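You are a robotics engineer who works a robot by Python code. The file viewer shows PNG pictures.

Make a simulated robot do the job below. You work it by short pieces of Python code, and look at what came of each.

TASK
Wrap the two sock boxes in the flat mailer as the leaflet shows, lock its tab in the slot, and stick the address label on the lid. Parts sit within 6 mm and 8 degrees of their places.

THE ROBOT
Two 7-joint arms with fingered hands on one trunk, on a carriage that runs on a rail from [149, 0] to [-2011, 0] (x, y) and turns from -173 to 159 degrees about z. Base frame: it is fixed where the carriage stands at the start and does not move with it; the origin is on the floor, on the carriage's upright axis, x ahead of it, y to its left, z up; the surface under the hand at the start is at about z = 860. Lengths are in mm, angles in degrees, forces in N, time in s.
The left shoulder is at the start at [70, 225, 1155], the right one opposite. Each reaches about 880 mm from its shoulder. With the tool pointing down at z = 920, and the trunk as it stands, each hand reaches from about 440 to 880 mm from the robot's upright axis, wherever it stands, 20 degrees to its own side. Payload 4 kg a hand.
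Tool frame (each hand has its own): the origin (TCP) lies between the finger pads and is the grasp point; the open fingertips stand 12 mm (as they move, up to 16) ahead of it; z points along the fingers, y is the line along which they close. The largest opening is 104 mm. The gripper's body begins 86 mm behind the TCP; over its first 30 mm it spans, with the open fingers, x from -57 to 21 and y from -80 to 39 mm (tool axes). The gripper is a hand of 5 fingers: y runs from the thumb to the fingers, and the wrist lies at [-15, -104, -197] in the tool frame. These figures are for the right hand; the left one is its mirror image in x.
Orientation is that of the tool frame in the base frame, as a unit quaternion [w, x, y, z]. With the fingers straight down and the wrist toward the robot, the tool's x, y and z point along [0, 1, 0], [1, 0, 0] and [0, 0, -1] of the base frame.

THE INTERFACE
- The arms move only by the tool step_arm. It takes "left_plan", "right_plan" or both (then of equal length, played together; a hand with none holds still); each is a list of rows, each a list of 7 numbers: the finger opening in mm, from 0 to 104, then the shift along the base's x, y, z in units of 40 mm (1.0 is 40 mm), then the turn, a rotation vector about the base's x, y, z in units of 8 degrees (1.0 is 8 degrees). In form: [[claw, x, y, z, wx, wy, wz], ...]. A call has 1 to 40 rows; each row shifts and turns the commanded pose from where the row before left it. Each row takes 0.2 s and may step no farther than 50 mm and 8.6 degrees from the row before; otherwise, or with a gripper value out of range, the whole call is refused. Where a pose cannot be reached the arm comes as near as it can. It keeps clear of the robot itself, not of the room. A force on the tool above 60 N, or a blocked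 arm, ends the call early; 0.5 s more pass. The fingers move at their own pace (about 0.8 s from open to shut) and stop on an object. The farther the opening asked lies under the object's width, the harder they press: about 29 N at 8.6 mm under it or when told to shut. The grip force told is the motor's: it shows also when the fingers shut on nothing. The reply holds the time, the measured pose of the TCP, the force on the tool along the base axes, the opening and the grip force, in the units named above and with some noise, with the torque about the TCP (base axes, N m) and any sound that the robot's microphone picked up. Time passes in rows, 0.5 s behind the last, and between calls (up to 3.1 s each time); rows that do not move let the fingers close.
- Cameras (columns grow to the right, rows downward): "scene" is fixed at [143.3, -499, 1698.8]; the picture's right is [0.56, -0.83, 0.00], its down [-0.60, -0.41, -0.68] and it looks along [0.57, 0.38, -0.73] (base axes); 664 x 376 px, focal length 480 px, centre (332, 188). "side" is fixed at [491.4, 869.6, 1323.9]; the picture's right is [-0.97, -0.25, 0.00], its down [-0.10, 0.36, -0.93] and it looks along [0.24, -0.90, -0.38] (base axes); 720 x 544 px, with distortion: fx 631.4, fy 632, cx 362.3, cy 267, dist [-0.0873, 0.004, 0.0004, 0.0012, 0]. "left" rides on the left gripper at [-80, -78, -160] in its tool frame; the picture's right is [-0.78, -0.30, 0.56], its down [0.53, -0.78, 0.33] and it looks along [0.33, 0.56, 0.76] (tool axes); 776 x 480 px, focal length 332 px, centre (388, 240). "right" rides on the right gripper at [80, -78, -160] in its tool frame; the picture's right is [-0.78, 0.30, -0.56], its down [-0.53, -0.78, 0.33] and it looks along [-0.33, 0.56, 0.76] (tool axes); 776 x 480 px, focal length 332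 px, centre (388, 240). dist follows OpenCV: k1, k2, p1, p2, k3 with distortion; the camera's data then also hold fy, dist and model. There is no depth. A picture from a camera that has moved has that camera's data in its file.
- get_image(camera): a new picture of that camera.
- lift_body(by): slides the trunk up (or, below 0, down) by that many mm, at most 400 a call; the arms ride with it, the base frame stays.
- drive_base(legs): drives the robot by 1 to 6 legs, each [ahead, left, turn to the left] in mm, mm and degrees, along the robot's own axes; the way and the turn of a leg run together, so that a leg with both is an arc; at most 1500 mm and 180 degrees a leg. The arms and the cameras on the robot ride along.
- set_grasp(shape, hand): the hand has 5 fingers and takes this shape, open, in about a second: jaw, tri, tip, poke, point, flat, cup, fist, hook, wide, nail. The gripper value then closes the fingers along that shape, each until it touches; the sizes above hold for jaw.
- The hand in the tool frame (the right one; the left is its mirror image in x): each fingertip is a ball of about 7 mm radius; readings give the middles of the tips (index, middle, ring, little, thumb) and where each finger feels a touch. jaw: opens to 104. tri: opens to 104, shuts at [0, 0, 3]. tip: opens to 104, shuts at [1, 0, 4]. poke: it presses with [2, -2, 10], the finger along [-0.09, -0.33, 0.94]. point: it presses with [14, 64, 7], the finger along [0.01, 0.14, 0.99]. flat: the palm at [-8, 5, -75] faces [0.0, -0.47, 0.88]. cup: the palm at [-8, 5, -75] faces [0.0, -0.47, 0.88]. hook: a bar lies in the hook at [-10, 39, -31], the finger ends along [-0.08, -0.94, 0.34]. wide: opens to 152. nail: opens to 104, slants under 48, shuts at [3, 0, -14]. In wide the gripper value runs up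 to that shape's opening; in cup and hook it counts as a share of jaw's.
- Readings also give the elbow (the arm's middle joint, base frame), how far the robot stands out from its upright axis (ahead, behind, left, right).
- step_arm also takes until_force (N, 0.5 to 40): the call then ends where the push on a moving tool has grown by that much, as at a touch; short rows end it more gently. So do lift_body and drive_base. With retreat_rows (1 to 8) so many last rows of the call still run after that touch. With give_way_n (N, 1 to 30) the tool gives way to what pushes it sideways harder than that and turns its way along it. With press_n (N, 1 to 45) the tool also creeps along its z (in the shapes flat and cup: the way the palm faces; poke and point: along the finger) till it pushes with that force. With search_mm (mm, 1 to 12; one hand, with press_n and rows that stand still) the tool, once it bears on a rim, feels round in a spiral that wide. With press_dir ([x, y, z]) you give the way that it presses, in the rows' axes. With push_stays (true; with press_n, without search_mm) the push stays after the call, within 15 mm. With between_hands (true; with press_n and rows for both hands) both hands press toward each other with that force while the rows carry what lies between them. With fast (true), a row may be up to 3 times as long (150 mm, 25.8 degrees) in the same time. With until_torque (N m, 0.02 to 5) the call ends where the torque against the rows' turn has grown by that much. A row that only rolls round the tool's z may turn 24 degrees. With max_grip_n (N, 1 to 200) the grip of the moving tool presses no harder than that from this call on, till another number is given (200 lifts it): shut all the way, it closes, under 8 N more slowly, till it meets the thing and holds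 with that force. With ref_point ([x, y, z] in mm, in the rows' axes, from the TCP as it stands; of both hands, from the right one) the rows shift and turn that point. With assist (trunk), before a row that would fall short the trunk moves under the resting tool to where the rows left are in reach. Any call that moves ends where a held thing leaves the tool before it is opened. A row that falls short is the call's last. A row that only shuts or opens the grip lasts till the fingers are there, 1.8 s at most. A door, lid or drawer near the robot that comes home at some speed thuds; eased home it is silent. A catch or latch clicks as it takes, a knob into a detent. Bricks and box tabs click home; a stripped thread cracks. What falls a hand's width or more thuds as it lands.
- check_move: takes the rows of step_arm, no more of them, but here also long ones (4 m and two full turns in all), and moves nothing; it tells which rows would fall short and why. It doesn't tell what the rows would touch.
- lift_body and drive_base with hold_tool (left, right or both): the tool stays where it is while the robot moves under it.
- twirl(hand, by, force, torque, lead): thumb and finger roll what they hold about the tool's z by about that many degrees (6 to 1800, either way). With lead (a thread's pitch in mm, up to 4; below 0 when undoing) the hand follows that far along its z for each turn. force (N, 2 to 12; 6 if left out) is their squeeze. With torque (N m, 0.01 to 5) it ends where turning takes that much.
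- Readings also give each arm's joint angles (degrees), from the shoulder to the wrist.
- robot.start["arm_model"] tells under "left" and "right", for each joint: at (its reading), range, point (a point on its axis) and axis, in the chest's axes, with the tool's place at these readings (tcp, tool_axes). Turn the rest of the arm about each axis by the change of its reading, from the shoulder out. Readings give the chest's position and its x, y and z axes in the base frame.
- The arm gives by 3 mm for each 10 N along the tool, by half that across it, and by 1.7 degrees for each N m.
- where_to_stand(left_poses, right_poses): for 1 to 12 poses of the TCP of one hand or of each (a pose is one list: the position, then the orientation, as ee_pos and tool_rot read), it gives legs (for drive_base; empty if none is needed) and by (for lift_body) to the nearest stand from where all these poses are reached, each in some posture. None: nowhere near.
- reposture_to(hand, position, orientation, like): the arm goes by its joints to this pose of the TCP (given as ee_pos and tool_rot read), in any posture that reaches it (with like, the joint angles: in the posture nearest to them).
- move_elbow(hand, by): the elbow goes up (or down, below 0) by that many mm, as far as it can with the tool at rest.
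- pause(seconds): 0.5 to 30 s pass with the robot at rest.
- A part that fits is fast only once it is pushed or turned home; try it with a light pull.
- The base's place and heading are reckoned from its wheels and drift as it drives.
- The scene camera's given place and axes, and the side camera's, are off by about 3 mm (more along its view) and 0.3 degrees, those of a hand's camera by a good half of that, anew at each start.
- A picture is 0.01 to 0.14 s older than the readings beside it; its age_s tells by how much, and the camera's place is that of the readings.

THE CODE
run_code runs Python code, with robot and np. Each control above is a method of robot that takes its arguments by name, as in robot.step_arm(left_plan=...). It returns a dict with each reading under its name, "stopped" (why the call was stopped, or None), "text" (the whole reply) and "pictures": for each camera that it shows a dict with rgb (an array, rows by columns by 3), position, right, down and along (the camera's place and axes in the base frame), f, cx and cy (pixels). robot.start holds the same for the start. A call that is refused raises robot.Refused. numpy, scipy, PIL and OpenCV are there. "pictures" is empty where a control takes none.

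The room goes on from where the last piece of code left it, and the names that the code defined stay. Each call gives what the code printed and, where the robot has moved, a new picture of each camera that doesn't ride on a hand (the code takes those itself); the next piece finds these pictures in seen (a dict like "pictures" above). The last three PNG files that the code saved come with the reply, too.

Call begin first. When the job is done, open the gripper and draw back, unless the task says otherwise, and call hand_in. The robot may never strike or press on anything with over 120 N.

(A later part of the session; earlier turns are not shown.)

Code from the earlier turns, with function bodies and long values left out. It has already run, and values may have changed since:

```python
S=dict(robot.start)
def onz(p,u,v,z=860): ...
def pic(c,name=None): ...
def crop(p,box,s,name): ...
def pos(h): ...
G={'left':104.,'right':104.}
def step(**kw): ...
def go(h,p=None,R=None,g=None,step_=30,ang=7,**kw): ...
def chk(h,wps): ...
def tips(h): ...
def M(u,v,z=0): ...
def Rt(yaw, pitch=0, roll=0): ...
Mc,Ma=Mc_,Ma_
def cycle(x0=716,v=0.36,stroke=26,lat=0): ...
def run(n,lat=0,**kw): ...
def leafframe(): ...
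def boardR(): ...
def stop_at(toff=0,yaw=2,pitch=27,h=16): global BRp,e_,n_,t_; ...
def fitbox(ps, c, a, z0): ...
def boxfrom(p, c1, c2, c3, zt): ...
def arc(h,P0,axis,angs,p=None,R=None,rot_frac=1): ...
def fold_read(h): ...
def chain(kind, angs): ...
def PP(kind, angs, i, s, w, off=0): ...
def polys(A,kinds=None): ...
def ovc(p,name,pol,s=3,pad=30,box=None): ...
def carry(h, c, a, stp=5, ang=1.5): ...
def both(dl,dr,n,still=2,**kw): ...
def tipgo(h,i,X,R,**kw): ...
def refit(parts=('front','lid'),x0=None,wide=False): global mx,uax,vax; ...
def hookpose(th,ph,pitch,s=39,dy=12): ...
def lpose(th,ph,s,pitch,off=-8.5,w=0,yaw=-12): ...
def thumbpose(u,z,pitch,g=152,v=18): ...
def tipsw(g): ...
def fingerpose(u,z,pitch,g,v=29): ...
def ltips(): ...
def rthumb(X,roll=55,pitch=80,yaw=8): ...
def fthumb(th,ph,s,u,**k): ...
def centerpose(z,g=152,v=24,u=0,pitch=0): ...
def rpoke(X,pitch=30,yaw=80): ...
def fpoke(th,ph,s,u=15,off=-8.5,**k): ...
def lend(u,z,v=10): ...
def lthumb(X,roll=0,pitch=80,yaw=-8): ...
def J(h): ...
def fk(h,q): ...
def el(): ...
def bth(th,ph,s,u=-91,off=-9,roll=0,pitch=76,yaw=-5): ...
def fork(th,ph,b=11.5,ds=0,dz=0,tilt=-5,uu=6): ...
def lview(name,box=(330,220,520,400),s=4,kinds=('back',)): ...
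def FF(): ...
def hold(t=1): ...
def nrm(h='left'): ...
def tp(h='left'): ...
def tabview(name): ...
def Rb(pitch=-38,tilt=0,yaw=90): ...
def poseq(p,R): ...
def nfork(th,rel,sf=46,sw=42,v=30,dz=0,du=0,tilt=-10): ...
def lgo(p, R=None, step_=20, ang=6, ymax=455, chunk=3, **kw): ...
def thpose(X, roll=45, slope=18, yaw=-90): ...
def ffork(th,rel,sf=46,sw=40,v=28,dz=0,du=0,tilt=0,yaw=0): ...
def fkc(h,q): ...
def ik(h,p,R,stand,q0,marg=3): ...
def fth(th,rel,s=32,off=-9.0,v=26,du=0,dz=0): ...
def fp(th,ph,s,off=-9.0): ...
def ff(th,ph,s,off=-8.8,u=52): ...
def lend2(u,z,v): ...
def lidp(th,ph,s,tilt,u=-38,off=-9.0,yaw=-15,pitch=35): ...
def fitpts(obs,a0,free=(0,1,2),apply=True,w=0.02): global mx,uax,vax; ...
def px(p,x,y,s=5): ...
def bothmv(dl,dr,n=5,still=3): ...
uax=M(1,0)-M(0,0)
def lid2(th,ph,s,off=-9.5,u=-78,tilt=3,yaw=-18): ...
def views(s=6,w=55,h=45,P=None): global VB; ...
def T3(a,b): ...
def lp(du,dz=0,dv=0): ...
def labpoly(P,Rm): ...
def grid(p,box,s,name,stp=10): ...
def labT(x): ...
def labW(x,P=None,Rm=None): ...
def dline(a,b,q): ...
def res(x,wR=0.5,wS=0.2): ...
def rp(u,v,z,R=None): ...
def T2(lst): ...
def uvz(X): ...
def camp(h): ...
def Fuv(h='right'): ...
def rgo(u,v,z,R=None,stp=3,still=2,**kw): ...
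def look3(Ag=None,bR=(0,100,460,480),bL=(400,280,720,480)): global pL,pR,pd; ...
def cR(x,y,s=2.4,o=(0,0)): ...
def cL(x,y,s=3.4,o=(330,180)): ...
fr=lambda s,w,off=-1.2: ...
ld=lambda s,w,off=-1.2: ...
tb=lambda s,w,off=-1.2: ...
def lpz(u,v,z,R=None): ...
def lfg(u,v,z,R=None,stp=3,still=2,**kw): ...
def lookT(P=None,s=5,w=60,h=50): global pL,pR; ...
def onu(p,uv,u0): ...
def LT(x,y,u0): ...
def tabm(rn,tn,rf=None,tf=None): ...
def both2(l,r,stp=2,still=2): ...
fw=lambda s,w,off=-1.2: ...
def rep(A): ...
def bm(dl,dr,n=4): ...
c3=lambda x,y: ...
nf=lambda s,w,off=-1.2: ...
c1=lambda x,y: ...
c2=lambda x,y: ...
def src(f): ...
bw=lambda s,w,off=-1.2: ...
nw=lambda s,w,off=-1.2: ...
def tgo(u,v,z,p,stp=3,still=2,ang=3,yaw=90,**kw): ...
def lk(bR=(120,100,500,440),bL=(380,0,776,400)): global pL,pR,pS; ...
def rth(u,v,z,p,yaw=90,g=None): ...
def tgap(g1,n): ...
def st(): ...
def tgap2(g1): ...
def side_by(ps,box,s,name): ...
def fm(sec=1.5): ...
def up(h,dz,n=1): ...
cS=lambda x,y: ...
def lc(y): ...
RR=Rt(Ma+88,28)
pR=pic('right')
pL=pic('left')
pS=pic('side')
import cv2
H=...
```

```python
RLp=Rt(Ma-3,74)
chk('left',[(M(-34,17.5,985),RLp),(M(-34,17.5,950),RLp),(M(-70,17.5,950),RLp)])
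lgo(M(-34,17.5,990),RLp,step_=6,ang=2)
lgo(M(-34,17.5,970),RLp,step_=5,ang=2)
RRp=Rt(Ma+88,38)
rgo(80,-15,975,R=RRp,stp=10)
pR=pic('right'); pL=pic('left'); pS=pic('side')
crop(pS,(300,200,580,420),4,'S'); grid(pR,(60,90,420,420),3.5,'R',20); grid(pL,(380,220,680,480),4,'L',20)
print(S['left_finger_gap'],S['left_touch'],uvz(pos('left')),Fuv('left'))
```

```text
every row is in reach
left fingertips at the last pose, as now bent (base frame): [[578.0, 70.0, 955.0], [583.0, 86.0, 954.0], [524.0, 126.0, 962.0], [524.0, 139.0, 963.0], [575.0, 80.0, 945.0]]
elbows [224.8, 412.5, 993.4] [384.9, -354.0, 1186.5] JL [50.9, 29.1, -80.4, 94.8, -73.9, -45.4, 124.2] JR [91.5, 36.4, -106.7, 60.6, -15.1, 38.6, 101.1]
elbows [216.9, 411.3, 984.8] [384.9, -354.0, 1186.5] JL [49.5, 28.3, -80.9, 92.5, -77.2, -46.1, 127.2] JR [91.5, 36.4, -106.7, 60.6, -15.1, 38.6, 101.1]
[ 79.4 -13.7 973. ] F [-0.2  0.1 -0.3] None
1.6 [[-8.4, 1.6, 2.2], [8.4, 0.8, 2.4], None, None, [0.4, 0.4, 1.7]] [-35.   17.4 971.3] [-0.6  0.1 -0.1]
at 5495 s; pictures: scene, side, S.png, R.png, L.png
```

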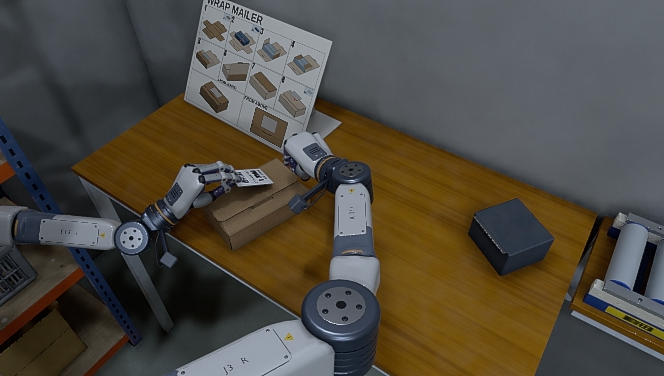

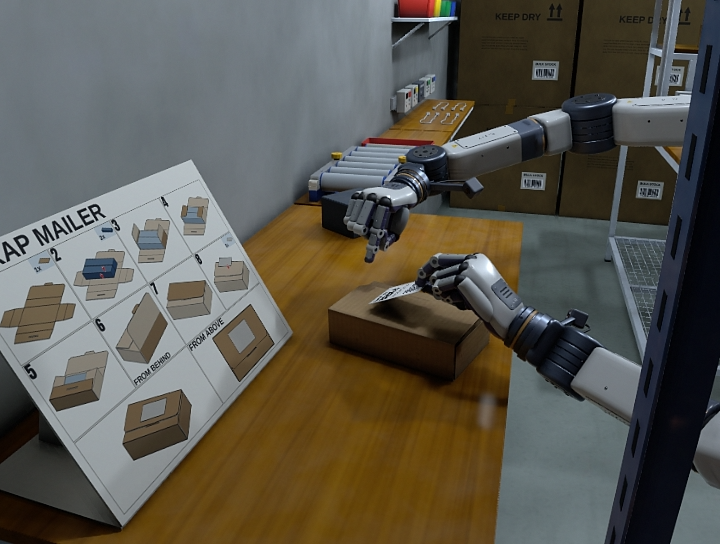

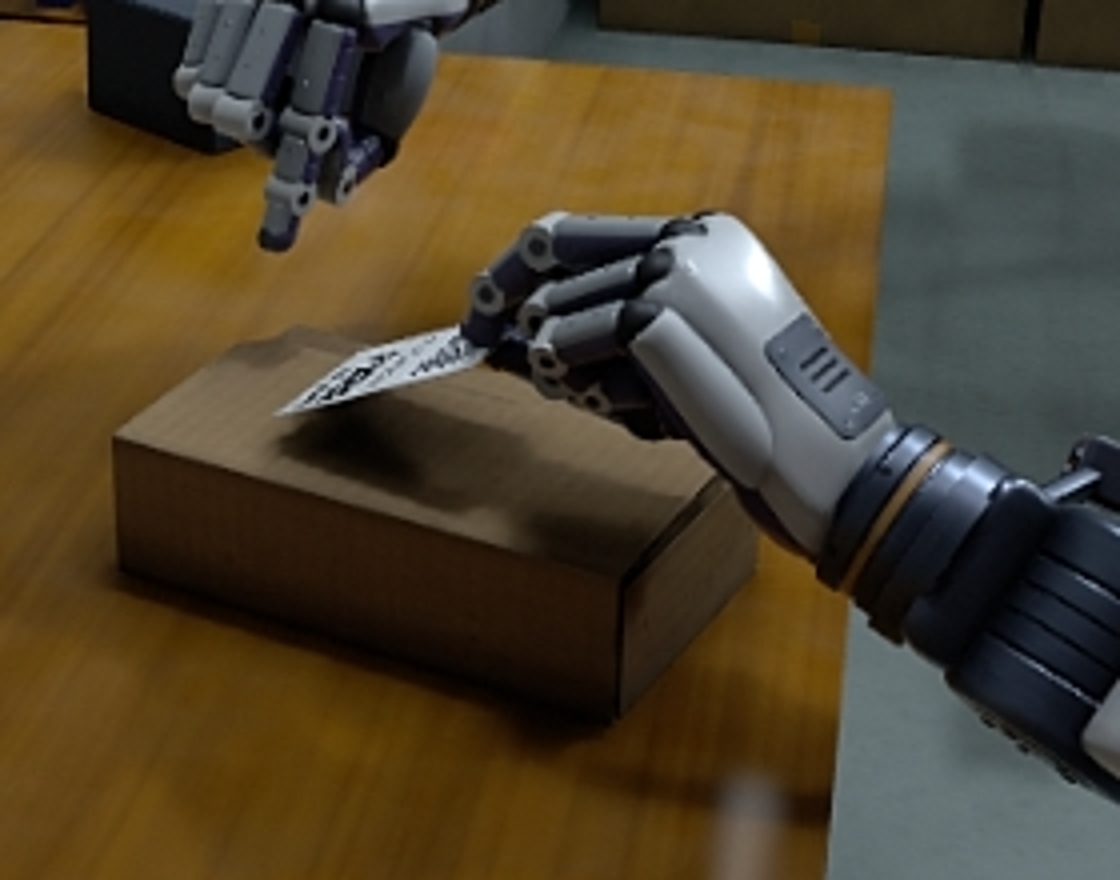

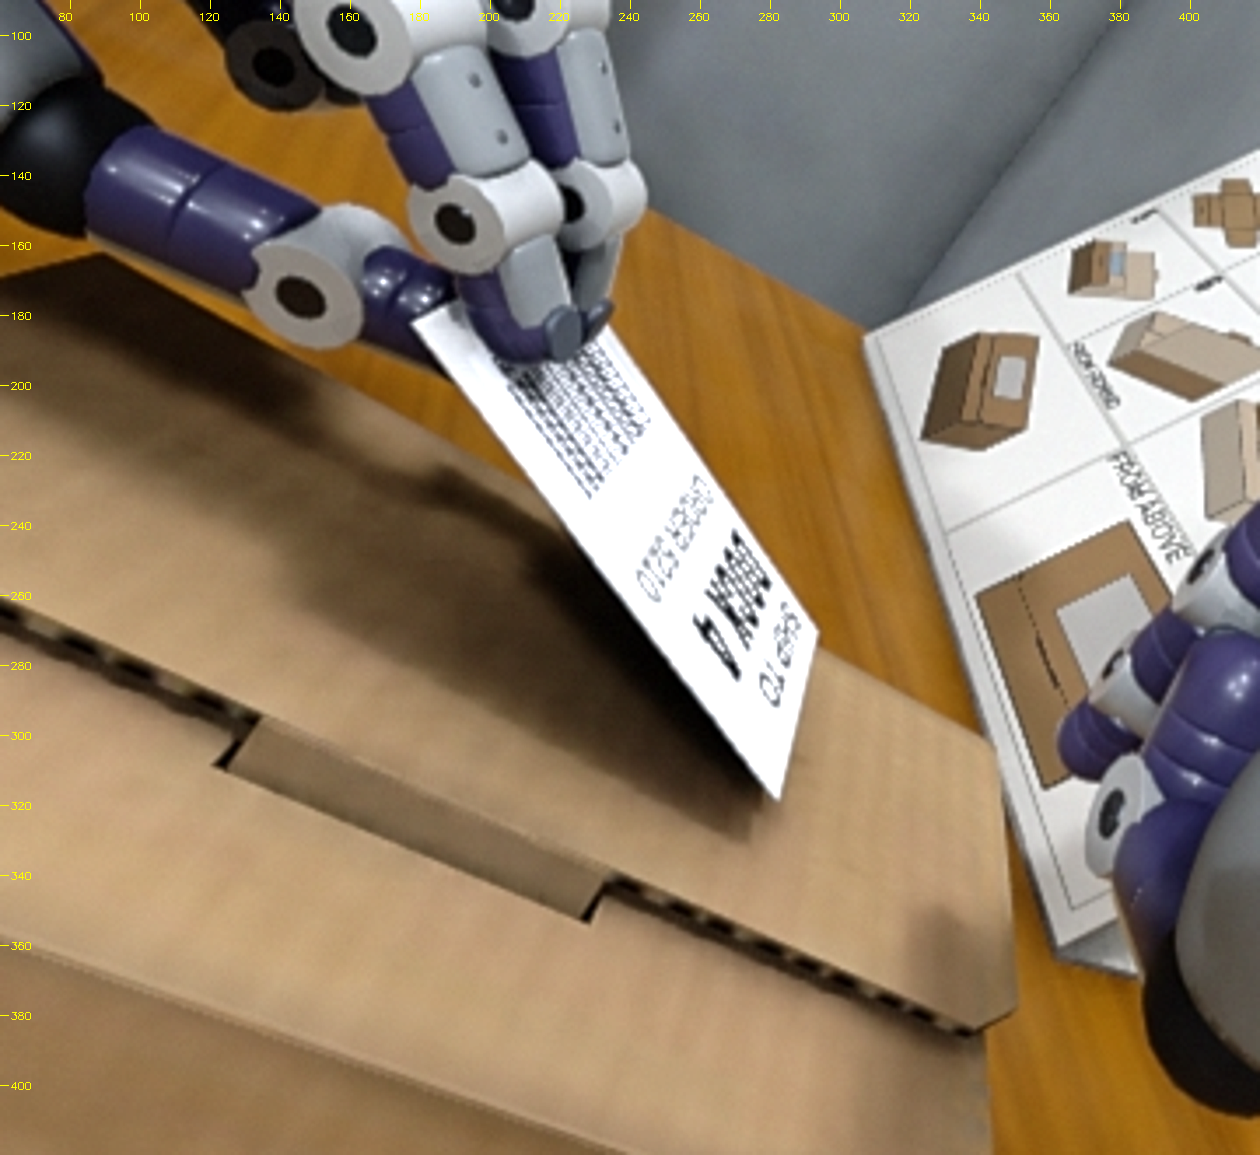

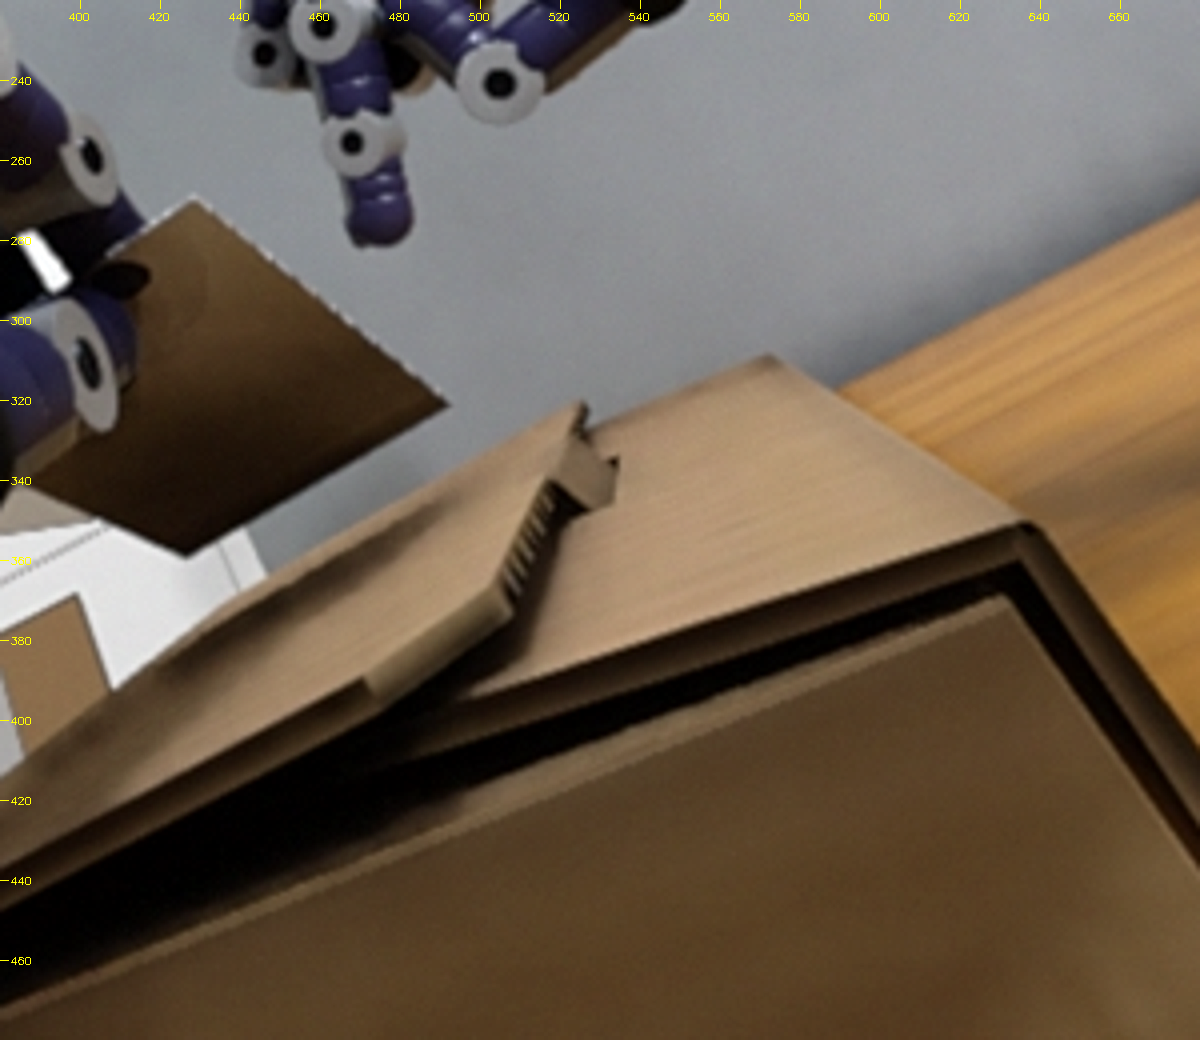

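```python
T2([('lab far-front',(282.7,318.5),(492.3,321.3)),('lab far-back',(294.3,270.5),(426.5,359.3)),('lab near-front',(177.5,182),(428.8,269)),
('lid 96,91',(337,384.7),(525.5,320.3)),('slot far',(227.5,353.7),(534.7,334))])
for nm,uv,z in [('lid far-back',(342.5,302.5),918.7),('lid near-back',(88,162.5),918.7),('lid 85.5',(350.5,377),923.5),('slot near',(121,308.5),917.3)]:
    print(nm,uvz(onz(pR,*uv,z)))
print([uvz(t) for t in tips('left')], uvz(camp('left')))
```

```text
lab far-front [ 42.2 -12.9 935.2] [0.4 0.4]
lab far-back [ 43.6  46.3 932.5] [0.3 0.3]
lab near-front [-37.  -10.3 975. ] [0.9 0.9]
lid 96,91 [ 88.1 -29.6 923.3] [0.5 0.5]
slot far [ 24.9 -34.6 917.5] [0.1 0.1]
lid far-back [ 96.6  63.  918.7]
lid near-back [-99.2  62.5 918.7]
lid 85.5 [ 97.8 -20.1 923.5]
slot near [-26.  -34.1 917.3]
[array([-30.8,   8.4, 976.8]), array([-30.3,  26. , 976. ]), array([-97.4,  46.2, 984.1]), array([-102.1,   57.6,  985. ]), array([-35. ,  16.9, 967.9])] [-213.9  -54.1  940.3]
at 5495 s; pictures: none, as the robot has not moved
```

```python
RLp=Rt(Ma-1.7,74)
go('left',M(-34.6,16.4,964),RLp,step_=3,ang=1)
rgo(44,17,950,R=RRp,stp=6)
go('left',M(-34.6,16.4,957),RLp,step_=1.5,ang=1)
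print(uvz(pos('left')),Fuv('left'),S['left_touch'],S['left_finger_gap'])
pR=pic('right'); pL=pic('left'); pS=pic('side')
crop(pS,(300,200,580,420),4,'S'); grid(pR,(140,120,460,420),3.8,'R',20); grid(pL,(380,220,620,420),5,'L',20)
```

```text
[ 43.8  18.1 951.1] F [0.1 0.1 0.2] None
[-35.2  16.  956.1] [-0.1  0.3  0. ] [[-8.1, 1.9, 3.7], [8.7, 0.9, 1.9], None, None, [0.2, 0.3, 2.0]] 1.6
at 5500 s; pictures: scene, side, S.png, R.png, L.png
```

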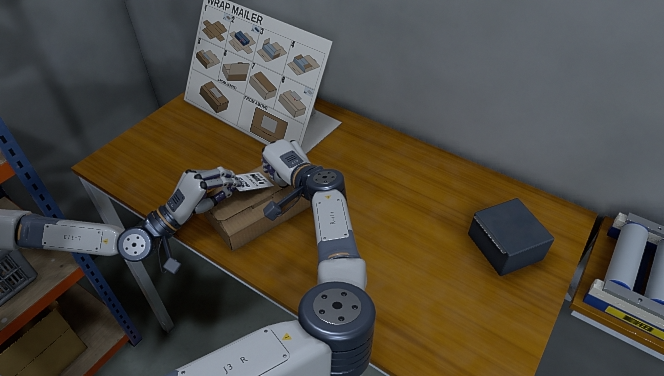

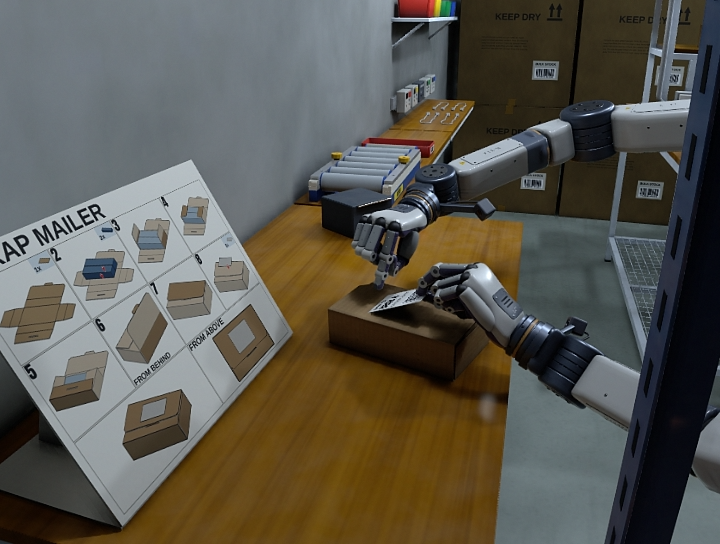

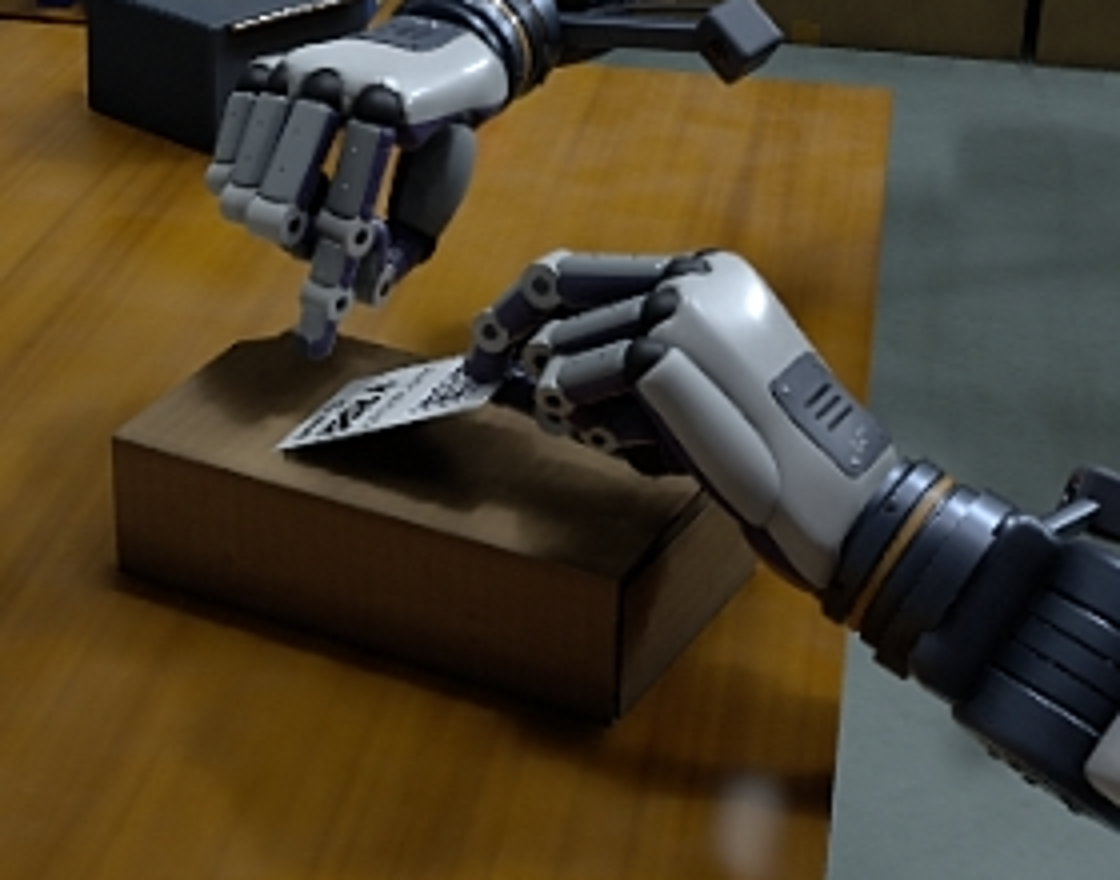

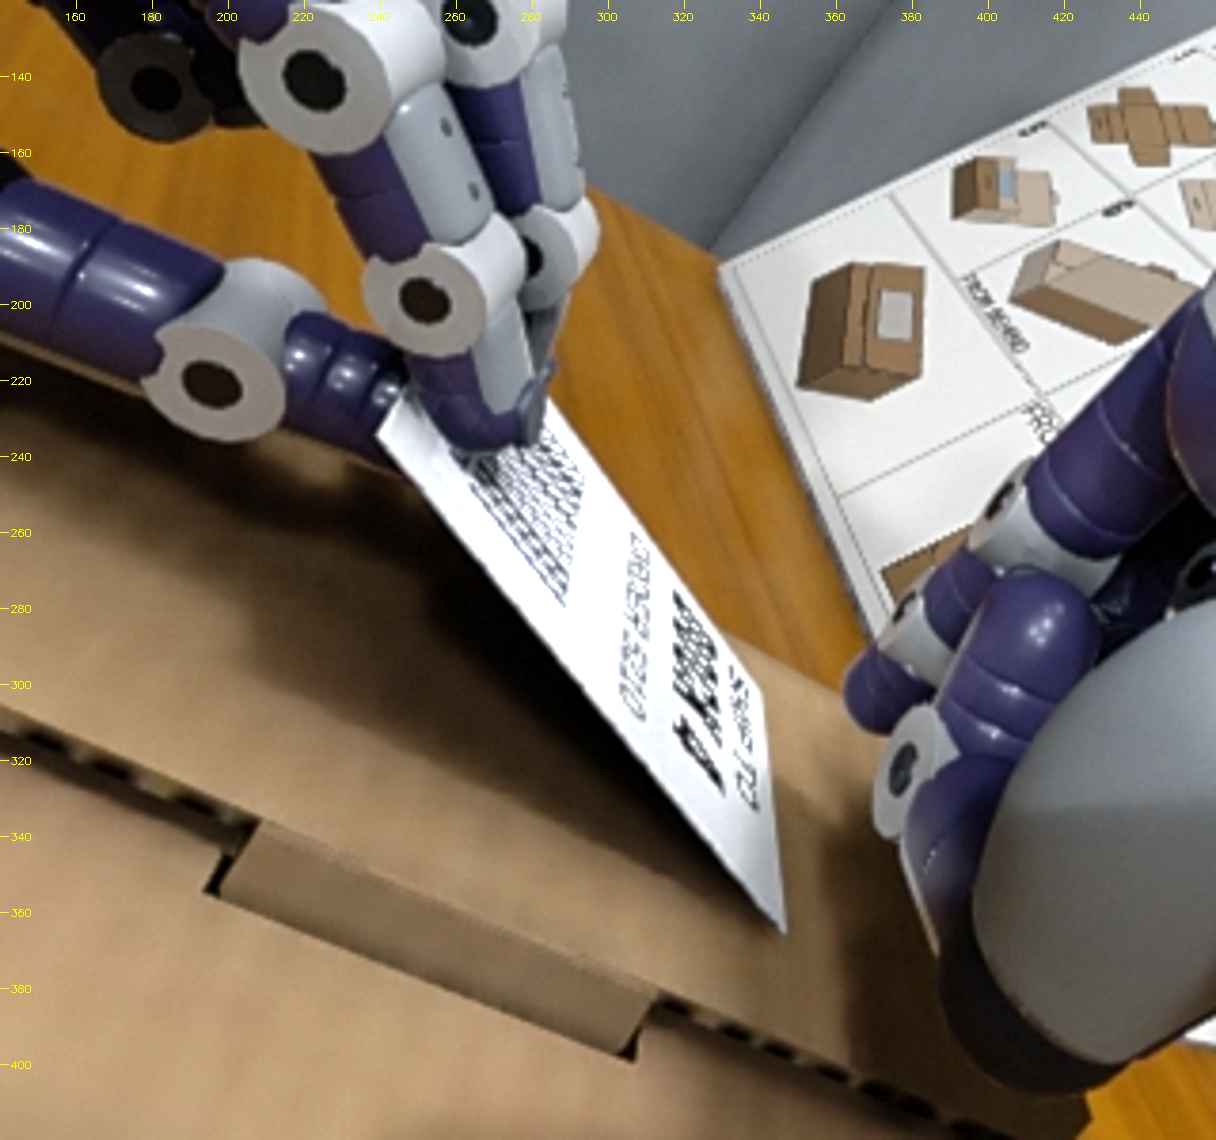

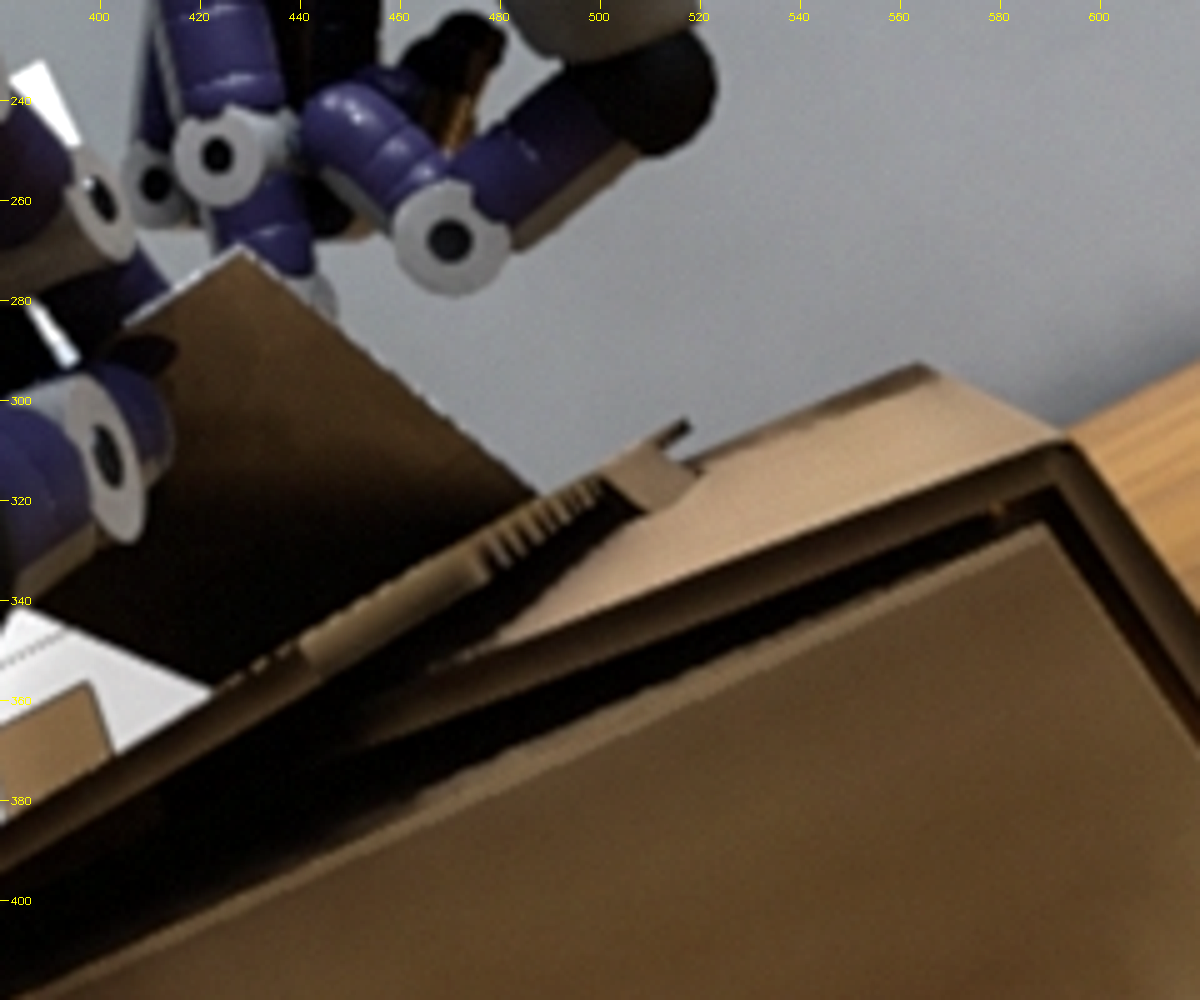

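```python
cS4=lambda x,y:(300+x/4,200+y/4)
for nm,uv,z in [('far-front',(347.3,365.7),923.2),('far-back',(340.5,302),920.4),('tab root near',(208,335.5),923.7),('tab root far',(312.5,380),923.7),('slot far',(306.5,399),917.4),('slot near',(193,354.5),917.4)]:
    print(nm,uvz(onz(pR,*uv,z)))
for nm,uv,z in [('S far-back',cS4(277,448),920.2),('S far-front',cS4(350,383),923),('S lid far-back',cS4(112,436),918.7),('S lid near-back',cS4(621,576),918.7)]:
    print(nm,uvz(onz(pS,*uv,z)))
T2([('near-front',(239,234),(428.8,269.3))])
```

```text
far-front [ 43.8  -6.9 923.2]
far-back [ 41.7  52.  920.4]
tab root near [-26.1 -26.2 923.7]
tab root far [ 23.4 -26.1 923.7]
slot far [ 24.8 -31.3 917.4]
slot near [-27.1 -31.7 917.4]
S far-back [ 41.7  44.5 920.2]
S far-front [ 44.6 -12.9 923. ]
S lid far-back [ 99.7  65.8 918.7]
S lid near-back [-102.5   62.7  918.7]
near-front [-37.7 -11.4 962.3] [0.1 0.1]
at 5500 s; pictures: none, as the robot has not moved
```

```python
rgo(38,17,938,R=RRp,stp=3)
for z in (934.5,932.5,931,929.5,928):
    rgo(38,17,z,R=RRp,stp=1.5,still=2)
    if Fuv('right')[2]>2.2: break
print(S['left_touch'],S['right_touch'],S['left_finger_gap'],Fuv('left'))
pR=pic('right'); pL=pic('left'); pS=pic('side')
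crop(pS,(320,230,500,380),6,'S'); grid(pR,(140,120,460,420),3.8,'R',20); grid(pL,(380,220,620,420),5,'L',20)
```

```text
[ 37.   15.2 934.1] F [-0.1 -0.1  0. ] None
[ 39.1  17.7 933.6] F [ 0.4 -0.3 -0. ] None
[ 37.4  16.6 931.1] F [-0.2  0.4 -0.1] None
[ 38.5  18.1 931.7] F [-0.2  0.   0.3] None
[ 38.8  18.7 930.8] F [ 0.3 -0.2  2.6] None
[[-8.0, 0.9, 3.3], [7.8, 0.3, 2.0], None, None, [0.1, 0.3, 1.9]] [[3.7, -1.3, 7.8], None, None, None, None] 2.9 [ 0.1  0.4 -0. ]
at 5505 s; pictures: scene, side, S.png, R.png, L.png
```

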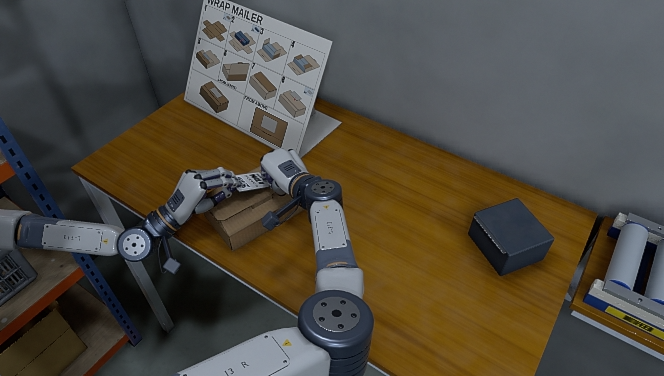

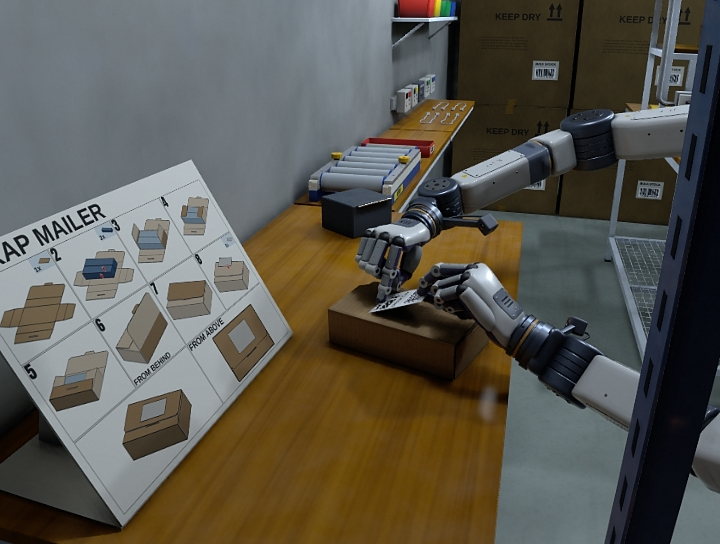

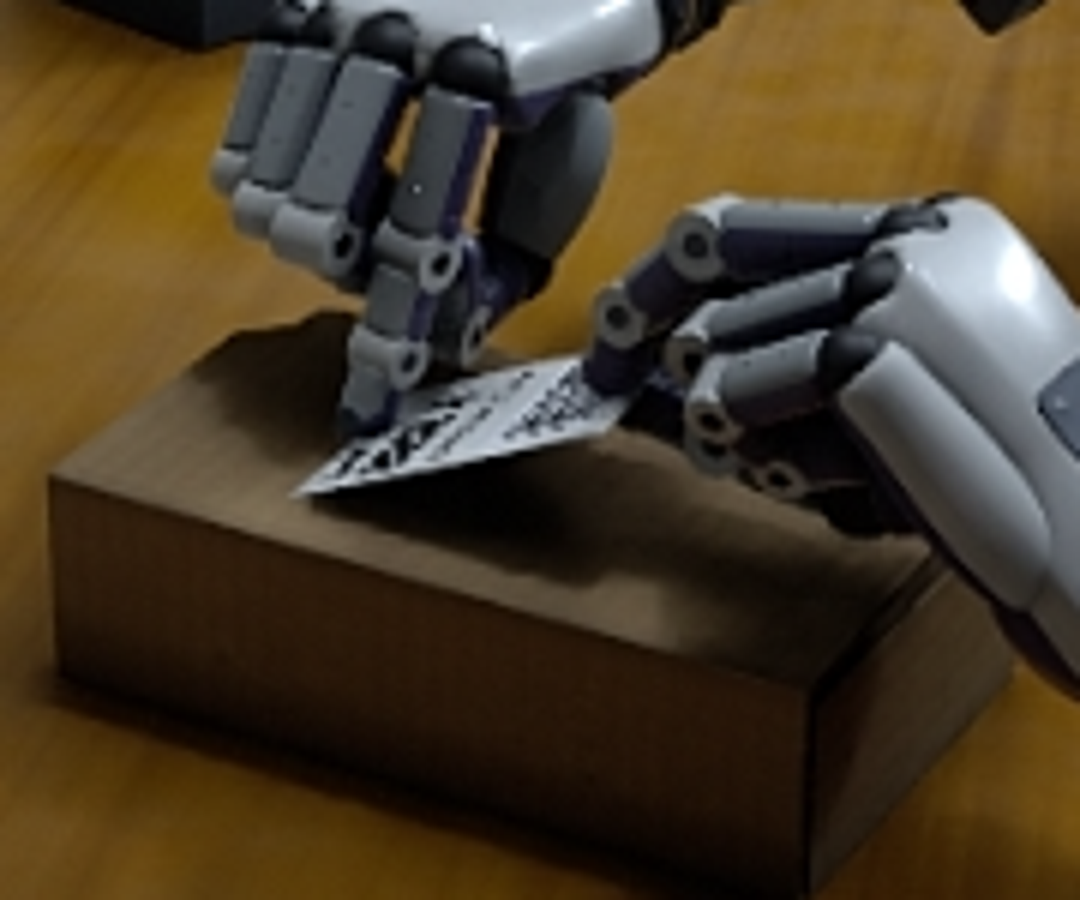

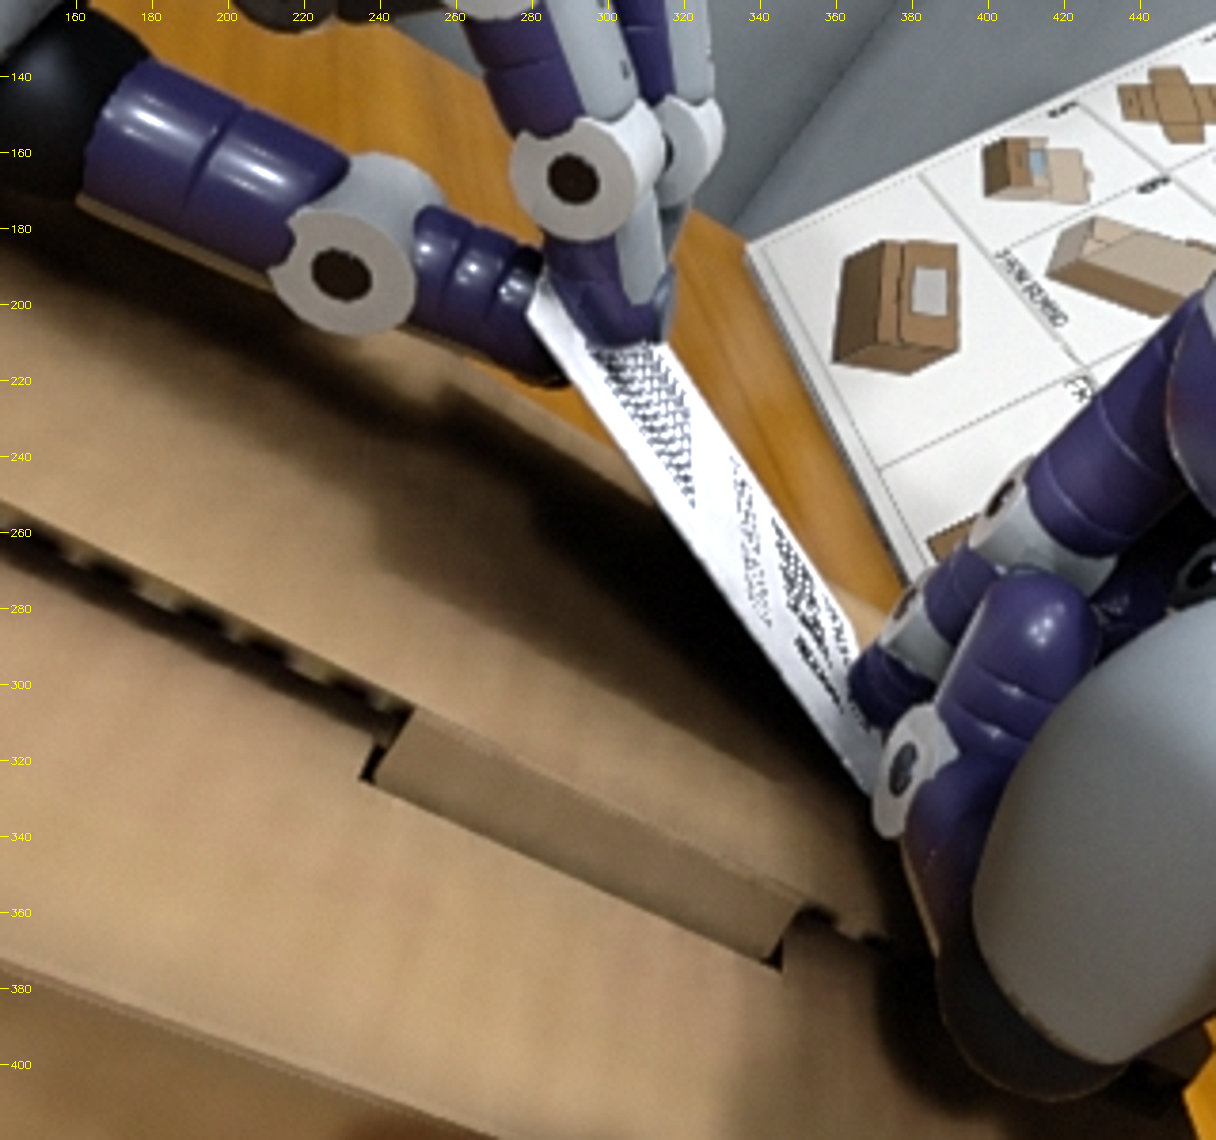

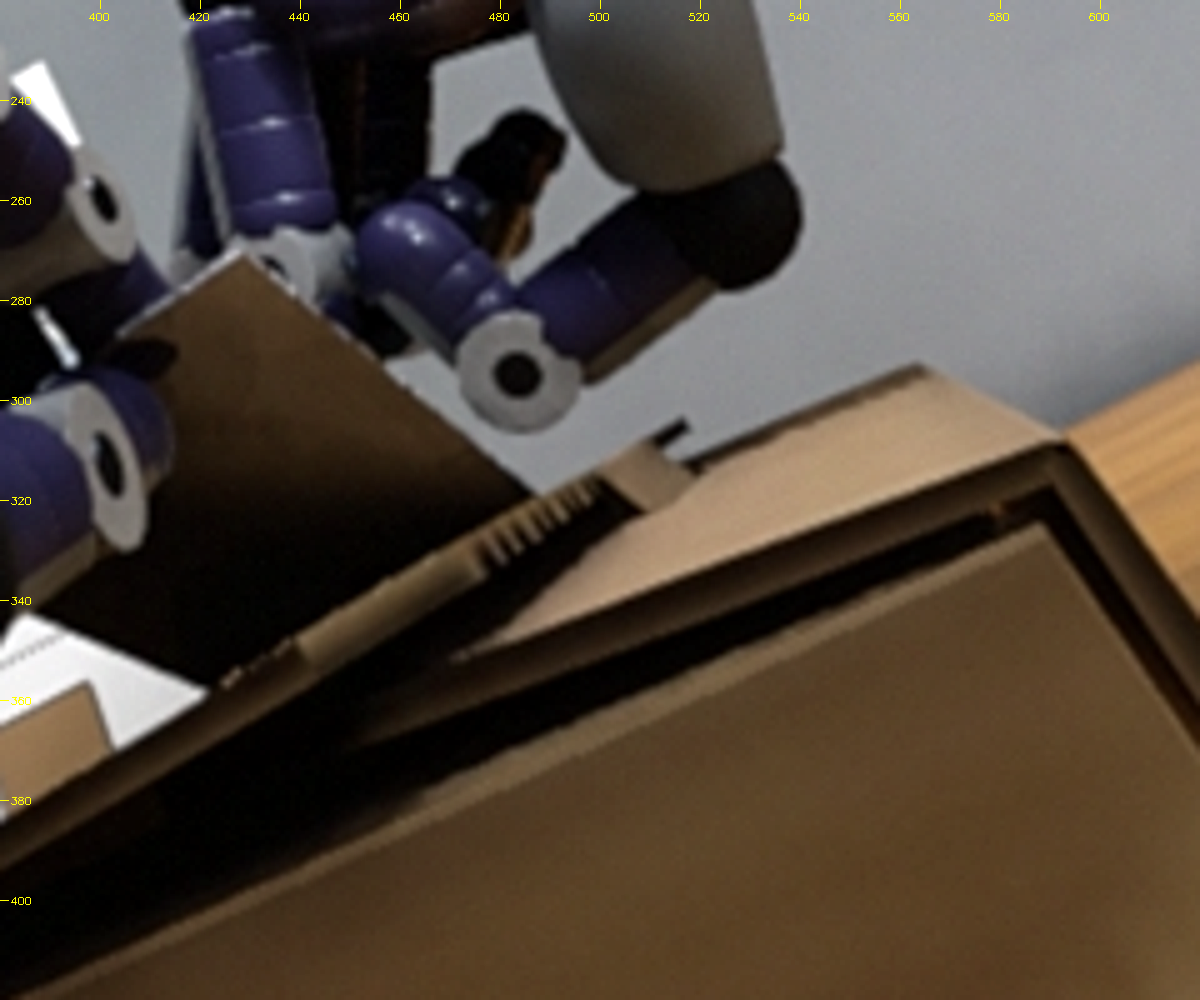

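```python
r=step(left_plan=[[10.,0,0,0,0,0,0]]*5,right_plan=[[G['right'],0,0,-0.12/40,0,0,0]]*5); G['left']=10.
print(S['left_finger_gap'],Fuv('right'),uvz(tips('right')[0]),r['stopped'])
pS=pic('side'); crop(pS,(320,230,500,380),6,'S0')
Lr=[[10.]+[float(a) for a in -uax*2/40]+[0,0,0]]*14+[[10.,0,0,0,0,0,0]]*2
Rr=[[G['right'],0,0,(-0.28/40 if 2<=i<12 else 0),0,0,0] for i in range(16)]
r=step(left_plan=Lr,right_plan=Rr)
print(uvz(pos('left')),Fuv('left'),Fuv('right'),uvz(tips('right')[0]),r['stopped'])
pR=pic('right'); pL=pic('left'); pS=pic('side')
crop(pS,(320,230,500,380),6,'S'); grid(pR,(140,120,460,420),3.8,'R',20); grid(pL,(380,220,620,420),5,'L',20)
```

```text
8.2 [ 0.3 -0.2  2.6] [ 38.7  18.5 930.6] None
[-63.6  15.7 955.8] [0.1 0.1 0.1] [0.8 0.4 3.3] [ 36.3  16.3 926.5] None
at 5510 s; pictures: scene, side, S.png, R.png, L.png
```

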